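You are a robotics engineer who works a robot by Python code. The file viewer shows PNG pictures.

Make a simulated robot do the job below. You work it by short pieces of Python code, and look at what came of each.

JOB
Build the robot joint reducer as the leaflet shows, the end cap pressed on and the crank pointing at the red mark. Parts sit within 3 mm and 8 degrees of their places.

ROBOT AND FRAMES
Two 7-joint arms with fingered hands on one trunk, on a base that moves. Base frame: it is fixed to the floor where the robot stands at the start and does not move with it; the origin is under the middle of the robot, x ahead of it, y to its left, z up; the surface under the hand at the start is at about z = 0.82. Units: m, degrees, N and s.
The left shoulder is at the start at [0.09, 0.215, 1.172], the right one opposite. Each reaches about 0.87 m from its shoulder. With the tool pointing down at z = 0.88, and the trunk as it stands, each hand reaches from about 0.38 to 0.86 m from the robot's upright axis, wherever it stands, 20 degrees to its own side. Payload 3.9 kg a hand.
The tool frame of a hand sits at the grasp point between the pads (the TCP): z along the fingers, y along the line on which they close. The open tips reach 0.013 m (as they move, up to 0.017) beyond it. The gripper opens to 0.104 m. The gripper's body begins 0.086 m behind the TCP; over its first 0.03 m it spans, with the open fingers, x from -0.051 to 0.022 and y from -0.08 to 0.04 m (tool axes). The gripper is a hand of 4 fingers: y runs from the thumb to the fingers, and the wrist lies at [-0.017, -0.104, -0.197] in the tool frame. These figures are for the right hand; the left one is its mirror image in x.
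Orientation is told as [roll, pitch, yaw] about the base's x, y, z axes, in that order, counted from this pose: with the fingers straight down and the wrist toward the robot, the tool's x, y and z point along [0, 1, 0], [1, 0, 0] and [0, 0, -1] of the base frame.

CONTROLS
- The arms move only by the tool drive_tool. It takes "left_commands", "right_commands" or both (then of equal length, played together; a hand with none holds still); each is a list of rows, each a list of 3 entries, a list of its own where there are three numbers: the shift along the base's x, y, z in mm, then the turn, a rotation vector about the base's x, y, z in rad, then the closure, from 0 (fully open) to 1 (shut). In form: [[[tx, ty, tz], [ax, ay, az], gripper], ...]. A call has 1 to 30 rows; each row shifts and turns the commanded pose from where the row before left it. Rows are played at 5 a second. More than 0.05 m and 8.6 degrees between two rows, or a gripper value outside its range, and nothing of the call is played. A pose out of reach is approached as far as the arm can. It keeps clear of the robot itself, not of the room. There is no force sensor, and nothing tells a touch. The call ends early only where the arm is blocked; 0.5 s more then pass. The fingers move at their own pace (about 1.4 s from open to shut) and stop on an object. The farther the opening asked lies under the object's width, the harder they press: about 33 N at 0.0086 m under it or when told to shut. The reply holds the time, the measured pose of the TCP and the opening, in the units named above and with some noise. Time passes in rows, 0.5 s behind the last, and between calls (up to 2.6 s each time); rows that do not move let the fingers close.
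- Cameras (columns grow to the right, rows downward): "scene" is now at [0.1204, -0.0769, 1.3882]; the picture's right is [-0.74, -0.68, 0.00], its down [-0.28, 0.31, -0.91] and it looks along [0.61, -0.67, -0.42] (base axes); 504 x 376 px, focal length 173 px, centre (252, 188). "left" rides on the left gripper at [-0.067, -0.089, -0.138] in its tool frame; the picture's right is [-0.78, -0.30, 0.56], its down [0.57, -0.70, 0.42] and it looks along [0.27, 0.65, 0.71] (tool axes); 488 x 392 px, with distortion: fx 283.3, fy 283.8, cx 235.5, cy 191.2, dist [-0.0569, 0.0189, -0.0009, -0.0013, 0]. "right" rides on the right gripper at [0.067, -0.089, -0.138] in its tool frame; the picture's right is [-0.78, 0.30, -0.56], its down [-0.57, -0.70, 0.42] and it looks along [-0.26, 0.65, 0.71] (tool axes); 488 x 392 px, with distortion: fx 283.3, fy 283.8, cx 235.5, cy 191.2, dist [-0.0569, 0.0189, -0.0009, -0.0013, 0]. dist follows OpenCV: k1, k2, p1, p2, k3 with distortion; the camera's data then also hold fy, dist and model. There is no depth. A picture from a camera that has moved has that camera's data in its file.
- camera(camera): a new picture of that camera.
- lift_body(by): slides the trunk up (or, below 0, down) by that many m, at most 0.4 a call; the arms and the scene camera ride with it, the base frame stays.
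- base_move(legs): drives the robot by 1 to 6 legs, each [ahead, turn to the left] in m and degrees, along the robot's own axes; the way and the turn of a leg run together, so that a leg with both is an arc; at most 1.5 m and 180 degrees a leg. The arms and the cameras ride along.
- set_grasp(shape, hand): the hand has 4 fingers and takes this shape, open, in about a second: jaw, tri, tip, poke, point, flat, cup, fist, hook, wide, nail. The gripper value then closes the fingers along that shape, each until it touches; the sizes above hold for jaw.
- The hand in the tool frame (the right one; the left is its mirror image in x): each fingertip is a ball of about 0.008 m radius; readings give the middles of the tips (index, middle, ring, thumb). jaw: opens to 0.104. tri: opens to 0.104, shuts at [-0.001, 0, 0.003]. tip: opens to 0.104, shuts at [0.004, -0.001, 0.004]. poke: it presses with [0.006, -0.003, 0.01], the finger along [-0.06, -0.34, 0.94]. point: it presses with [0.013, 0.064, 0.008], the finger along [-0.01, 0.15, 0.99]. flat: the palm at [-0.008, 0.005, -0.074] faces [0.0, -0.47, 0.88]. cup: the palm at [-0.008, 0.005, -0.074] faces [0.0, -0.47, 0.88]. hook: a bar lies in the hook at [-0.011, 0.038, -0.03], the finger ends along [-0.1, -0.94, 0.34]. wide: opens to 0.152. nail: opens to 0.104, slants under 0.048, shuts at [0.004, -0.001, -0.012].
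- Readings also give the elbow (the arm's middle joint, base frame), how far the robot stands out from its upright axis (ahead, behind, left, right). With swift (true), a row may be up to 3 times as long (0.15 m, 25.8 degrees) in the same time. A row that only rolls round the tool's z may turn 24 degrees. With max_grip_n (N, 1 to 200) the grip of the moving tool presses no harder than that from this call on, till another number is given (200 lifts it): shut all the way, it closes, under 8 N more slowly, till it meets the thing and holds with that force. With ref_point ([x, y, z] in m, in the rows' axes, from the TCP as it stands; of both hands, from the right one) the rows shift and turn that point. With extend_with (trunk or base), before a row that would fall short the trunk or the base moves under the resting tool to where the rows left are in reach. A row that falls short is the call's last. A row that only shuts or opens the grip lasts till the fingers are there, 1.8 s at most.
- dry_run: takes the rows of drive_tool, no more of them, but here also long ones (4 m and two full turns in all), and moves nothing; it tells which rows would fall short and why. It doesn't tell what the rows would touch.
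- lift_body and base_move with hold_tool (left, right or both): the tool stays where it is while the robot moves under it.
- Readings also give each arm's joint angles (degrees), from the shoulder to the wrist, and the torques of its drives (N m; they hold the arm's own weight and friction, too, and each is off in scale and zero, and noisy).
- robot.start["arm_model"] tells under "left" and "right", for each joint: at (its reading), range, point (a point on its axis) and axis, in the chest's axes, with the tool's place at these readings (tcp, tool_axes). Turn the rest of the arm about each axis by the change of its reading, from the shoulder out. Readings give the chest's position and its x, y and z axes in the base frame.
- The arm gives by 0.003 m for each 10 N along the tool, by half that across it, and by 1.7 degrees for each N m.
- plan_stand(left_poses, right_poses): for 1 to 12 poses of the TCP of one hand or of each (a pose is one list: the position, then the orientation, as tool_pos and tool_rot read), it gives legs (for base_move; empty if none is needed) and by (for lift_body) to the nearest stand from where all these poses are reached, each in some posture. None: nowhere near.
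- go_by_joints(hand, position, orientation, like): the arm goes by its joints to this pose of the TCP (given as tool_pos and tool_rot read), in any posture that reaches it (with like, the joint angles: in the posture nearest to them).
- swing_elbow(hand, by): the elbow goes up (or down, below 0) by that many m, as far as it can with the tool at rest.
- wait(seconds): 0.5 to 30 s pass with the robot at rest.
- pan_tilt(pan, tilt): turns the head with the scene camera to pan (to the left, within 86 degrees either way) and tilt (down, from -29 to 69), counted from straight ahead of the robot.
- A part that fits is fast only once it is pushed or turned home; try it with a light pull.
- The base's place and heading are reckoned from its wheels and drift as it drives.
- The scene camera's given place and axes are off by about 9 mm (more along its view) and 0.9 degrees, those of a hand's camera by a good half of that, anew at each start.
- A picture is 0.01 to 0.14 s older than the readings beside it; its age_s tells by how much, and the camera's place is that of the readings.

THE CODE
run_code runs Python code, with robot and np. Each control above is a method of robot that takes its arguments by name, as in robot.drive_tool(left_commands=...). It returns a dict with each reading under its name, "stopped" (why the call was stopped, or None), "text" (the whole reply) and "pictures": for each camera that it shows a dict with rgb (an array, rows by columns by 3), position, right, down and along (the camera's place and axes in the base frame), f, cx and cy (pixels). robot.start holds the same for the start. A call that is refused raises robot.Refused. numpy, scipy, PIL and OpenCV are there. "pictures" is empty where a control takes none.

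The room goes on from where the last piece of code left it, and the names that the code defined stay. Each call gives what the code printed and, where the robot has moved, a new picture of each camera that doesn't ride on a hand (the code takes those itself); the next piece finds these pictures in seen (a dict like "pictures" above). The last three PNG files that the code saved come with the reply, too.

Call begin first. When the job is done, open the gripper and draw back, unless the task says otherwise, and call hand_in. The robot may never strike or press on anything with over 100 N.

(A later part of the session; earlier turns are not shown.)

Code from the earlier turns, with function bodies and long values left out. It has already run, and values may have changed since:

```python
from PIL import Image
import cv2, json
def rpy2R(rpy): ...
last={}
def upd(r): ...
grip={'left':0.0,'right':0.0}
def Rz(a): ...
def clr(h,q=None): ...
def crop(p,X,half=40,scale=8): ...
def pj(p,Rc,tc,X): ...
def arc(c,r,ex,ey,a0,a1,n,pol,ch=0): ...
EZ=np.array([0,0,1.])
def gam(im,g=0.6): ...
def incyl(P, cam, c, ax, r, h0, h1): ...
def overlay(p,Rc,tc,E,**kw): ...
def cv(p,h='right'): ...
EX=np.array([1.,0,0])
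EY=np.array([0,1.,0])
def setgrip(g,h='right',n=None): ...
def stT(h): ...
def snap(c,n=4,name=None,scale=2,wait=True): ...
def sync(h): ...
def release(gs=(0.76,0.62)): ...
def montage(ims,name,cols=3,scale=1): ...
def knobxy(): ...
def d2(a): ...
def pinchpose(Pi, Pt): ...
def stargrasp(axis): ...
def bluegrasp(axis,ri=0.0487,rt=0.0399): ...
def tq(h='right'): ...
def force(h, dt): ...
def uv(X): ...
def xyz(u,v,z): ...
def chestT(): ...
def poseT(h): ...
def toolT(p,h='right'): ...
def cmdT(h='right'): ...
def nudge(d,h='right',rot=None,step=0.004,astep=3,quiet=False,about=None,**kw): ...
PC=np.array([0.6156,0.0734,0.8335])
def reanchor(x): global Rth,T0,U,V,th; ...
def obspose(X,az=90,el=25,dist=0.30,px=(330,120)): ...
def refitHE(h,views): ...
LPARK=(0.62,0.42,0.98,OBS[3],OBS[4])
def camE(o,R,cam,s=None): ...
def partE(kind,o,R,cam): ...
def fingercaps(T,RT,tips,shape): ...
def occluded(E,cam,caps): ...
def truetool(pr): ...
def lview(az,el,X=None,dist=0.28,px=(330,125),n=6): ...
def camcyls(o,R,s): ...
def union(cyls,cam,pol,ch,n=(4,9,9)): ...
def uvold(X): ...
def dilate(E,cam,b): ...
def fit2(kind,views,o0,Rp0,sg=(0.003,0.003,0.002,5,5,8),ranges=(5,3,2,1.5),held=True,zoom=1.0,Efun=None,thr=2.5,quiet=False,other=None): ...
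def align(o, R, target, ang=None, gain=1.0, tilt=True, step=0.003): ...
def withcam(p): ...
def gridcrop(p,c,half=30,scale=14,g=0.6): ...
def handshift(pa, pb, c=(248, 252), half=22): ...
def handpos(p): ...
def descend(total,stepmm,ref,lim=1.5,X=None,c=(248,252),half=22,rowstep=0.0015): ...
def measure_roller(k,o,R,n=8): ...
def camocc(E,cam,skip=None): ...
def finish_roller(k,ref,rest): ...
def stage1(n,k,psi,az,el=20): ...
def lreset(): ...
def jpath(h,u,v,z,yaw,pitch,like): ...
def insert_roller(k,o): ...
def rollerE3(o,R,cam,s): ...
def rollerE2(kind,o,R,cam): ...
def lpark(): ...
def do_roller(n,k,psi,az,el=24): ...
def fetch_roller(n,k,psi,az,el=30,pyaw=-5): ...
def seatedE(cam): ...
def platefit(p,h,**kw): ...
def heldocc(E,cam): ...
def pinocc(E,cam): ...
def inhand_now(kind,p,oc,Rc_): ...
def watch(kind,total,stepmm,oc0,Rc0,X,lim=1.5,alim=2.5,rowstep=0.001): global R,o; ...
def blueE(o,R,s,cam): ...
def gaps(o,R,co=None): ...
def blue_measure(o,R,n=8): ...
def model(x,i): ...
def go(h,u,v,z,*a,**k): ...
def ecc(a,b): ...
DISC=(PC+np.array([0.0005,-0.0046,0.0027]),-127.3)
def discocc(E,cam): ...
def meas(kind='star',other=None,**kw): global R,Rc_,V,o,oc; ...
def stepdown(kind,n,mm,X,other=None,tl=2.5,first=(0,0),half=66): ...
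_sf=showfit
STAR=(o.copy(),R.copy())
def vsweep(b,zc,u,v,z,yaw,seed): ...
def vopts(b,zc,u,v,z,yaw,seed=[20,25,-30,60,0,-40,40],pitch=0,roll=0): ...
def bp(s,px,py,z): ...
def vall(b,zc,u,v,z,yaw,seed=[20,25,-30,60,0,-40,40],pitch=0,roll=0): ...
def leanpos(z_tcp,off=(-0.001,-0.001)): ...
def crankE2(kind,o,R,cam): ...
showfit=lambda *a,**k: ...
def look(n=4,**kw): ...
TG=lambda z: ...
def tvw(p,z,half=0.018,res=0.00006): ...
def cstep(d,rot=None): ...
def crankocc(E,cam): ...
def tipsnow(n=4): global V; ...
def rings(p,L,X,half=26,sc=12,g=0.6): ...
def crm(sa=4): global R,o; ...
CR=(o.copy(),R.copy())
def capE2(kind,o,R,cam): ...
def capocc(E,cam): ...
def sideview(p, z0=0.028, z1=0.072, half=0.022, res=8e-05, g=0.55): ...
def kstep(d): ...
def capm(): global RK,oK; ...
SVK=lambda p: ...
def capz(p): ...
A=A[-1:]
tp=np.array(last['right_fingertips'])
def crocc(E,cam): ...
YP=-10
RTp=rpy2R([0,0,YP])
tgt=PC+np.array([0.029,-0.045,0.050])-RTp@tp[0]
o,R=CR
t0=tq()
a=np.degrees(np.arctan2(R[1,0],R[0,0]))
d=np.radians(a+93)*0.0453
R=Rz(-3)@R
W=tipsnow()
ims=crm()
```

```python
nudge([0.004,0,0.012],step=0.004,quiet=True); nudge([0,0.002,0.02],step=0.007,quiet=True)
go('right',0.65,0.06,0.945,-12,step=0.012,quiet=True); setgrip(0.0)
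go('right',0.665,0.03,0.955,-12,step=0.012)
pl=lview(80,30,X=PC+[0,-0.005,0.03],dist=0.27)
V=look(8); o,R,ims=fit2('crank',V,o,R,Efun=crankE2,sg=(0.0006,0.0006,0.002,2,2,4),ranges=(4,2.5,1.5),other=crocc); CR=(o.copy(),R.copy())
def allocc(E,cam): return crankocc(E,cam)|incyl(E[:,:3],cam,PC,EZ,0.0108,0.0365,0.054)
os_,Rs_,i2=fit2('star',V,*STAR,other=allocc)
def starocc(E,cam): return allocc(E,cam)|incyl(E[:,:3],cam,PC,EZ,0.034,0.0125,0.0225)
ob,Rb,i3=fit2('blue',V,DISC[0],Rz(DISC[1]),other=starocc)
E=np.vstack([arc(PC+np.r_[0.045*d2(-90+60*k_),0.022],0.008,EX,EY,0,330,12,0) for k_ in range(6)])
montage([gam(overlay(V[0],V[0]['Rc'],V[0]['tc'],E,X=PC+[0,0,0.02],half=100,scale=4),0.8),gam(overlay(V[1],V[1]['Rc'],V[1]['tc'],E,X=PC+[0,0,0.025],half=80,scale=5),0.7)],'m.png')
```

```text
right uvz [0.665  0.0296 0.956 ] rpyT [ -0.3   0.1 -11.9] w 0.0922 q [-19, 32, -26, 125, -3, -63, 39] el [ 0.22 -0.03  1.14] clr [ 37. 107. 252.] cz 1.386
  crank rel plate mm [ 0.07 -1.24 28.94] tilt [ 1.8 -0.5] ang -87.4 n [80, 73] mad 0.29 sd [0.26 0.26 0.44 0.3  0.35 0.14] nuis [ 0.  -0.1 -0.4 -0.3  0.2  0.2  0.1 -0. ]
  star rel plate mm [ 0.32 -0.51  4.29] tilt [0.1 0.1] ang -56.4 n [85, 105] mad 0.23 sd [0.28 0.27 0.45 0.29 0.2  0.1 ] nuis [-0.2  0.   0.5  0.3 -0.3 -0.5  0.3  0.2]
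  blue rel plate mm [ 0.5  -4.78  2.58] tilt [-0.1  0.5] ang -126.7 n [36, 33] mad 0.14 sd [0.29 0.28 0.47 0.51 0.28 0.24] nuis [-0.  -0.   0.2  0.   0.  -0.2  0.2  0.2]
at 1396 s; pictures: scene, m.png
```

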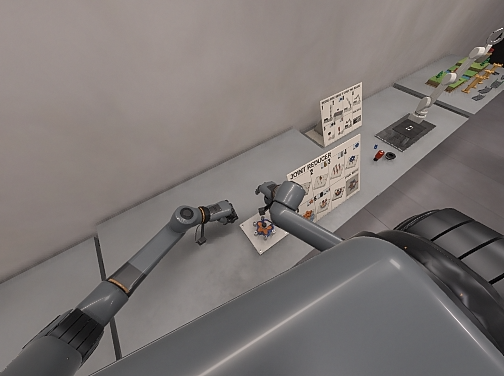

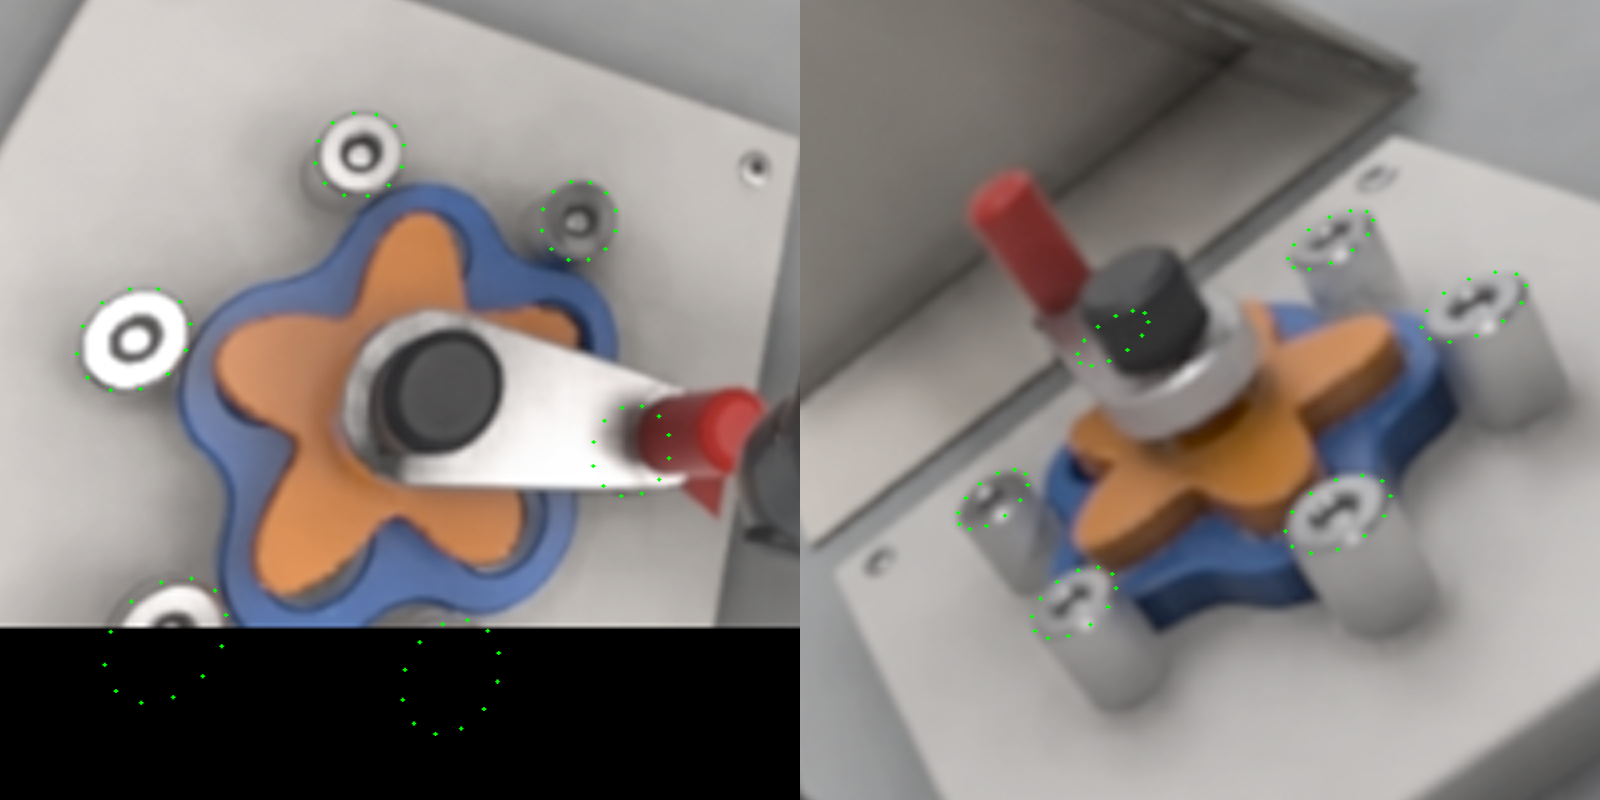

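```python
go('left',LPARK[0],LPARK[1],1.0,*LPARK[3:],quiet=True)
go('right',0.66,0.09,0.97,-12,step=0.015,quiet=True); go('right',0.645,0.10,0.995,-12,-12,step=0.015)
upd(robot.set_grasp(shape='jaw',hand='right')); upd(robot.set_grasp(shape='jaw',hand='left')); grip['right']=0; grip['left']=0; setgrip(0.0,n=200)
upd(robot.wait(seconds=5)); p=snap('right',8,name='r.png'); _sf(platefit(p,'right',ranges=(8,5,3,1.5),sp=0.004,sr=0.005))
o,R,ims=fit2('crank',[p],*CR,Efun=crankE2,sg=(0.0006,0.0006,0.0006,1,1,4),ranges=(4,2.5,1.5),other=crocc)
go('right',0.68,0.19,1.02,-12,-12,step=0.02); stT('left')
upd(robot.pan_tilt(pan=-30,tilt=62)); s=snap('scene',4); Image.fromarray(cv2.resize(s['rgb'].astype(np.uint8),None,fx=3,fy=3,interpolation=cv2.INTER_CUBIC)).save('s.png')
```

```text
right uvz [0.6455 0.0987 0.9948] rpyT [ -0.4 -12.1 -11.8] w 0.0922 q [-28, 28, -37, 131, -30, -56, 49] el [0.17 0.01 1.14] clr [101.  36. 255.] cz 1.386
 plate n 221 mad 0.21 d [ 0.   2.2 -0.7] [0.15 0.19 0.01] sd [0.1  0.1  0.27]
  crank rel plate mm [ 0.21 -1.76 29.23] tilt [ 2.3 -1.2] ang -87.0 n [35] mad 0.23 sd [0.32 0.35 0.54 0.89 0.83 0.92] nuis [-0.1  0.  -0.1 -0.2]
right uvz [0.6792 0.1893 1.0208] rpyT [ -0.5 -12.  -11.9] w 0.0958 q [-18, 15, -49, 126, -38, -69, 48] el [0.24 0.06 1.11] clr [193.   9. 228.] cz 1.385
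left uvz [0.6189 0.4212 0.9995] rpyT [ -0.2 -20.8 -67. ] w 0.0956 q [-35, 68, -22, 125, -62, 17, 90] el [0.35 0.8  1.29] clr [425. 105. 279.] cz 1.385
at 1422 s; pictures: scene, r.png, s.png
```

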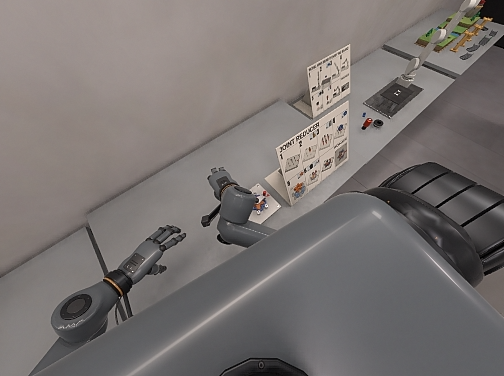

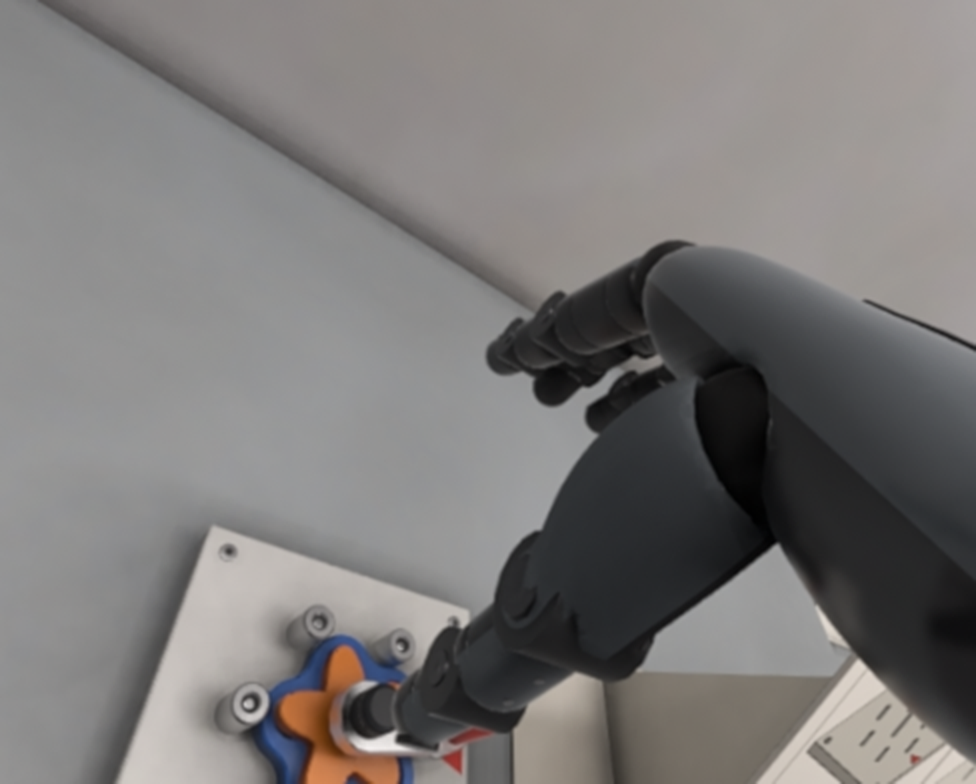

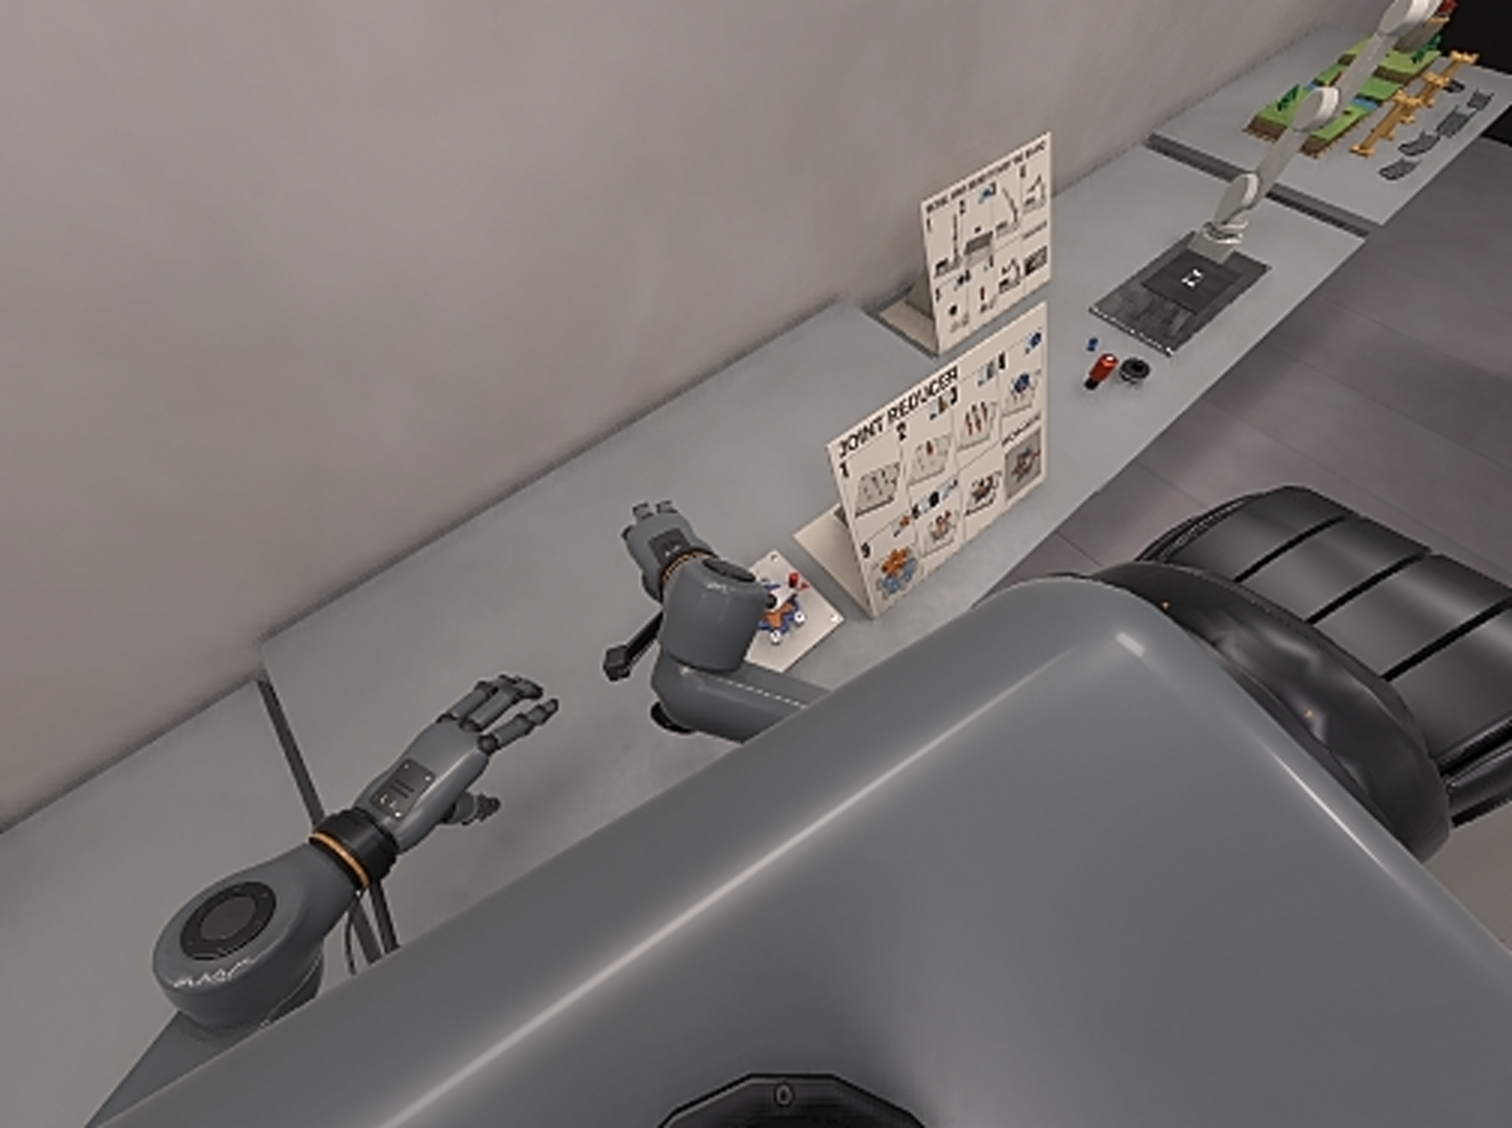

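```python
go('right',0.76,0.17,1.02,-12,-12,step=0.02)
upd(robot.wait(seconds=1)); a=snap('left',6); upd(robot.wait(seconds=20)); b=snap('left',6)
def knobpx(p):
    f=p['rgb'].astype(float); q=pj(p,p['Rc'],p['tc'],(PC+np.array([0.002,-0.046,0.052]))[None])[0]; x0,y0=int(q[0])-12,int(q[1])-12
    w=f[y0:y0+25,x0:x0+25]; m=np.clip(w[...,0]/(w[...,1]+w[...,2]+10)-0.85,0,None); yy,xx=np.mgrid[:25,:25]
    return np.array([(m*xx).sum()/m.sum()+x0,(m*yy).sum()/m.sum()+y0])
print(knobpx(a),knobpx(b))
montage([gam(crop(cv(x_,'left'),PC+[0,0,0.025],60,6)[0],0.7) for x_ in (a,b)],'m.png')
```

```text
right uvz [0.7618 0.1695 1.0196] rpyT [ -0.4 -12.  -11.8] w 0.0958 q [-3, 14, -42, 116, -27, -70, 47] el [0.32 0.05 1.1 ] clr [188.  55. 219.] cz 1.385
Traceback (most recent call last):
  File "code201", line 7, in <module>
    print(knobpx(a),knobpx(b))
          ~~~~~~^^^
  File "code201", line 4, in knobpx
    f=p['rgb'].astype(float); q=pj(p,p['Rc'],p['tc'],(PC+np.array([0.002,-0.046,0.052]))[None])[0]; x0,y0=int(q[0])-12,int(q[1])-12
                                     ~^^^^^^
KeyError: 'Rc'
at 1452 s; pictures: scene
```

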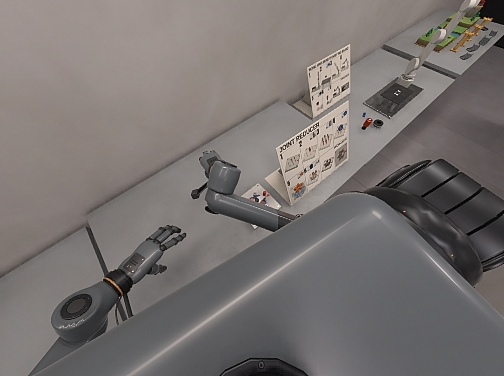

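```python
cs=[crop(cv(x_,'left'),PC+[0,0,0.03],40,8)[0] for x_ in (a,b)]
def red(c):
    w=c.astype(float); m=np.clip(w[...,0]/(w[...,1]+w[...,2]+10)-0.85,0,None)*(w[...,1]<1.35*w[...,2]+5); yy,xx=np.mgrid[:c.shape[0],:c.shape[1]]
    return np.array([(m*xx).sum(),(m*yy).sum()])/max(m.sum(),1e-9)/8
print(red(cs[0]),red(cs[1])); montage([gam(c,0.7) for c in cs],'m.png')
```

```text
[33.7932 18.4125] [33.7838 18.3858]
at 1452 s; pictures: m.png
```

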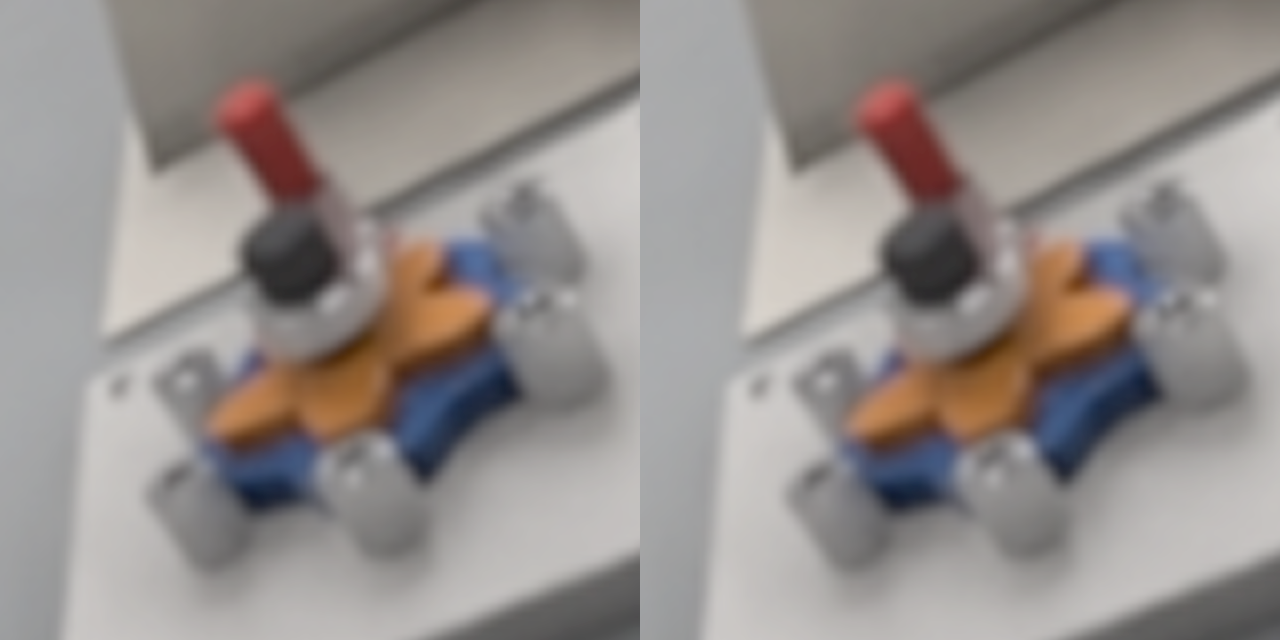

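Request:
hand_in()

```text
Handed in.
```

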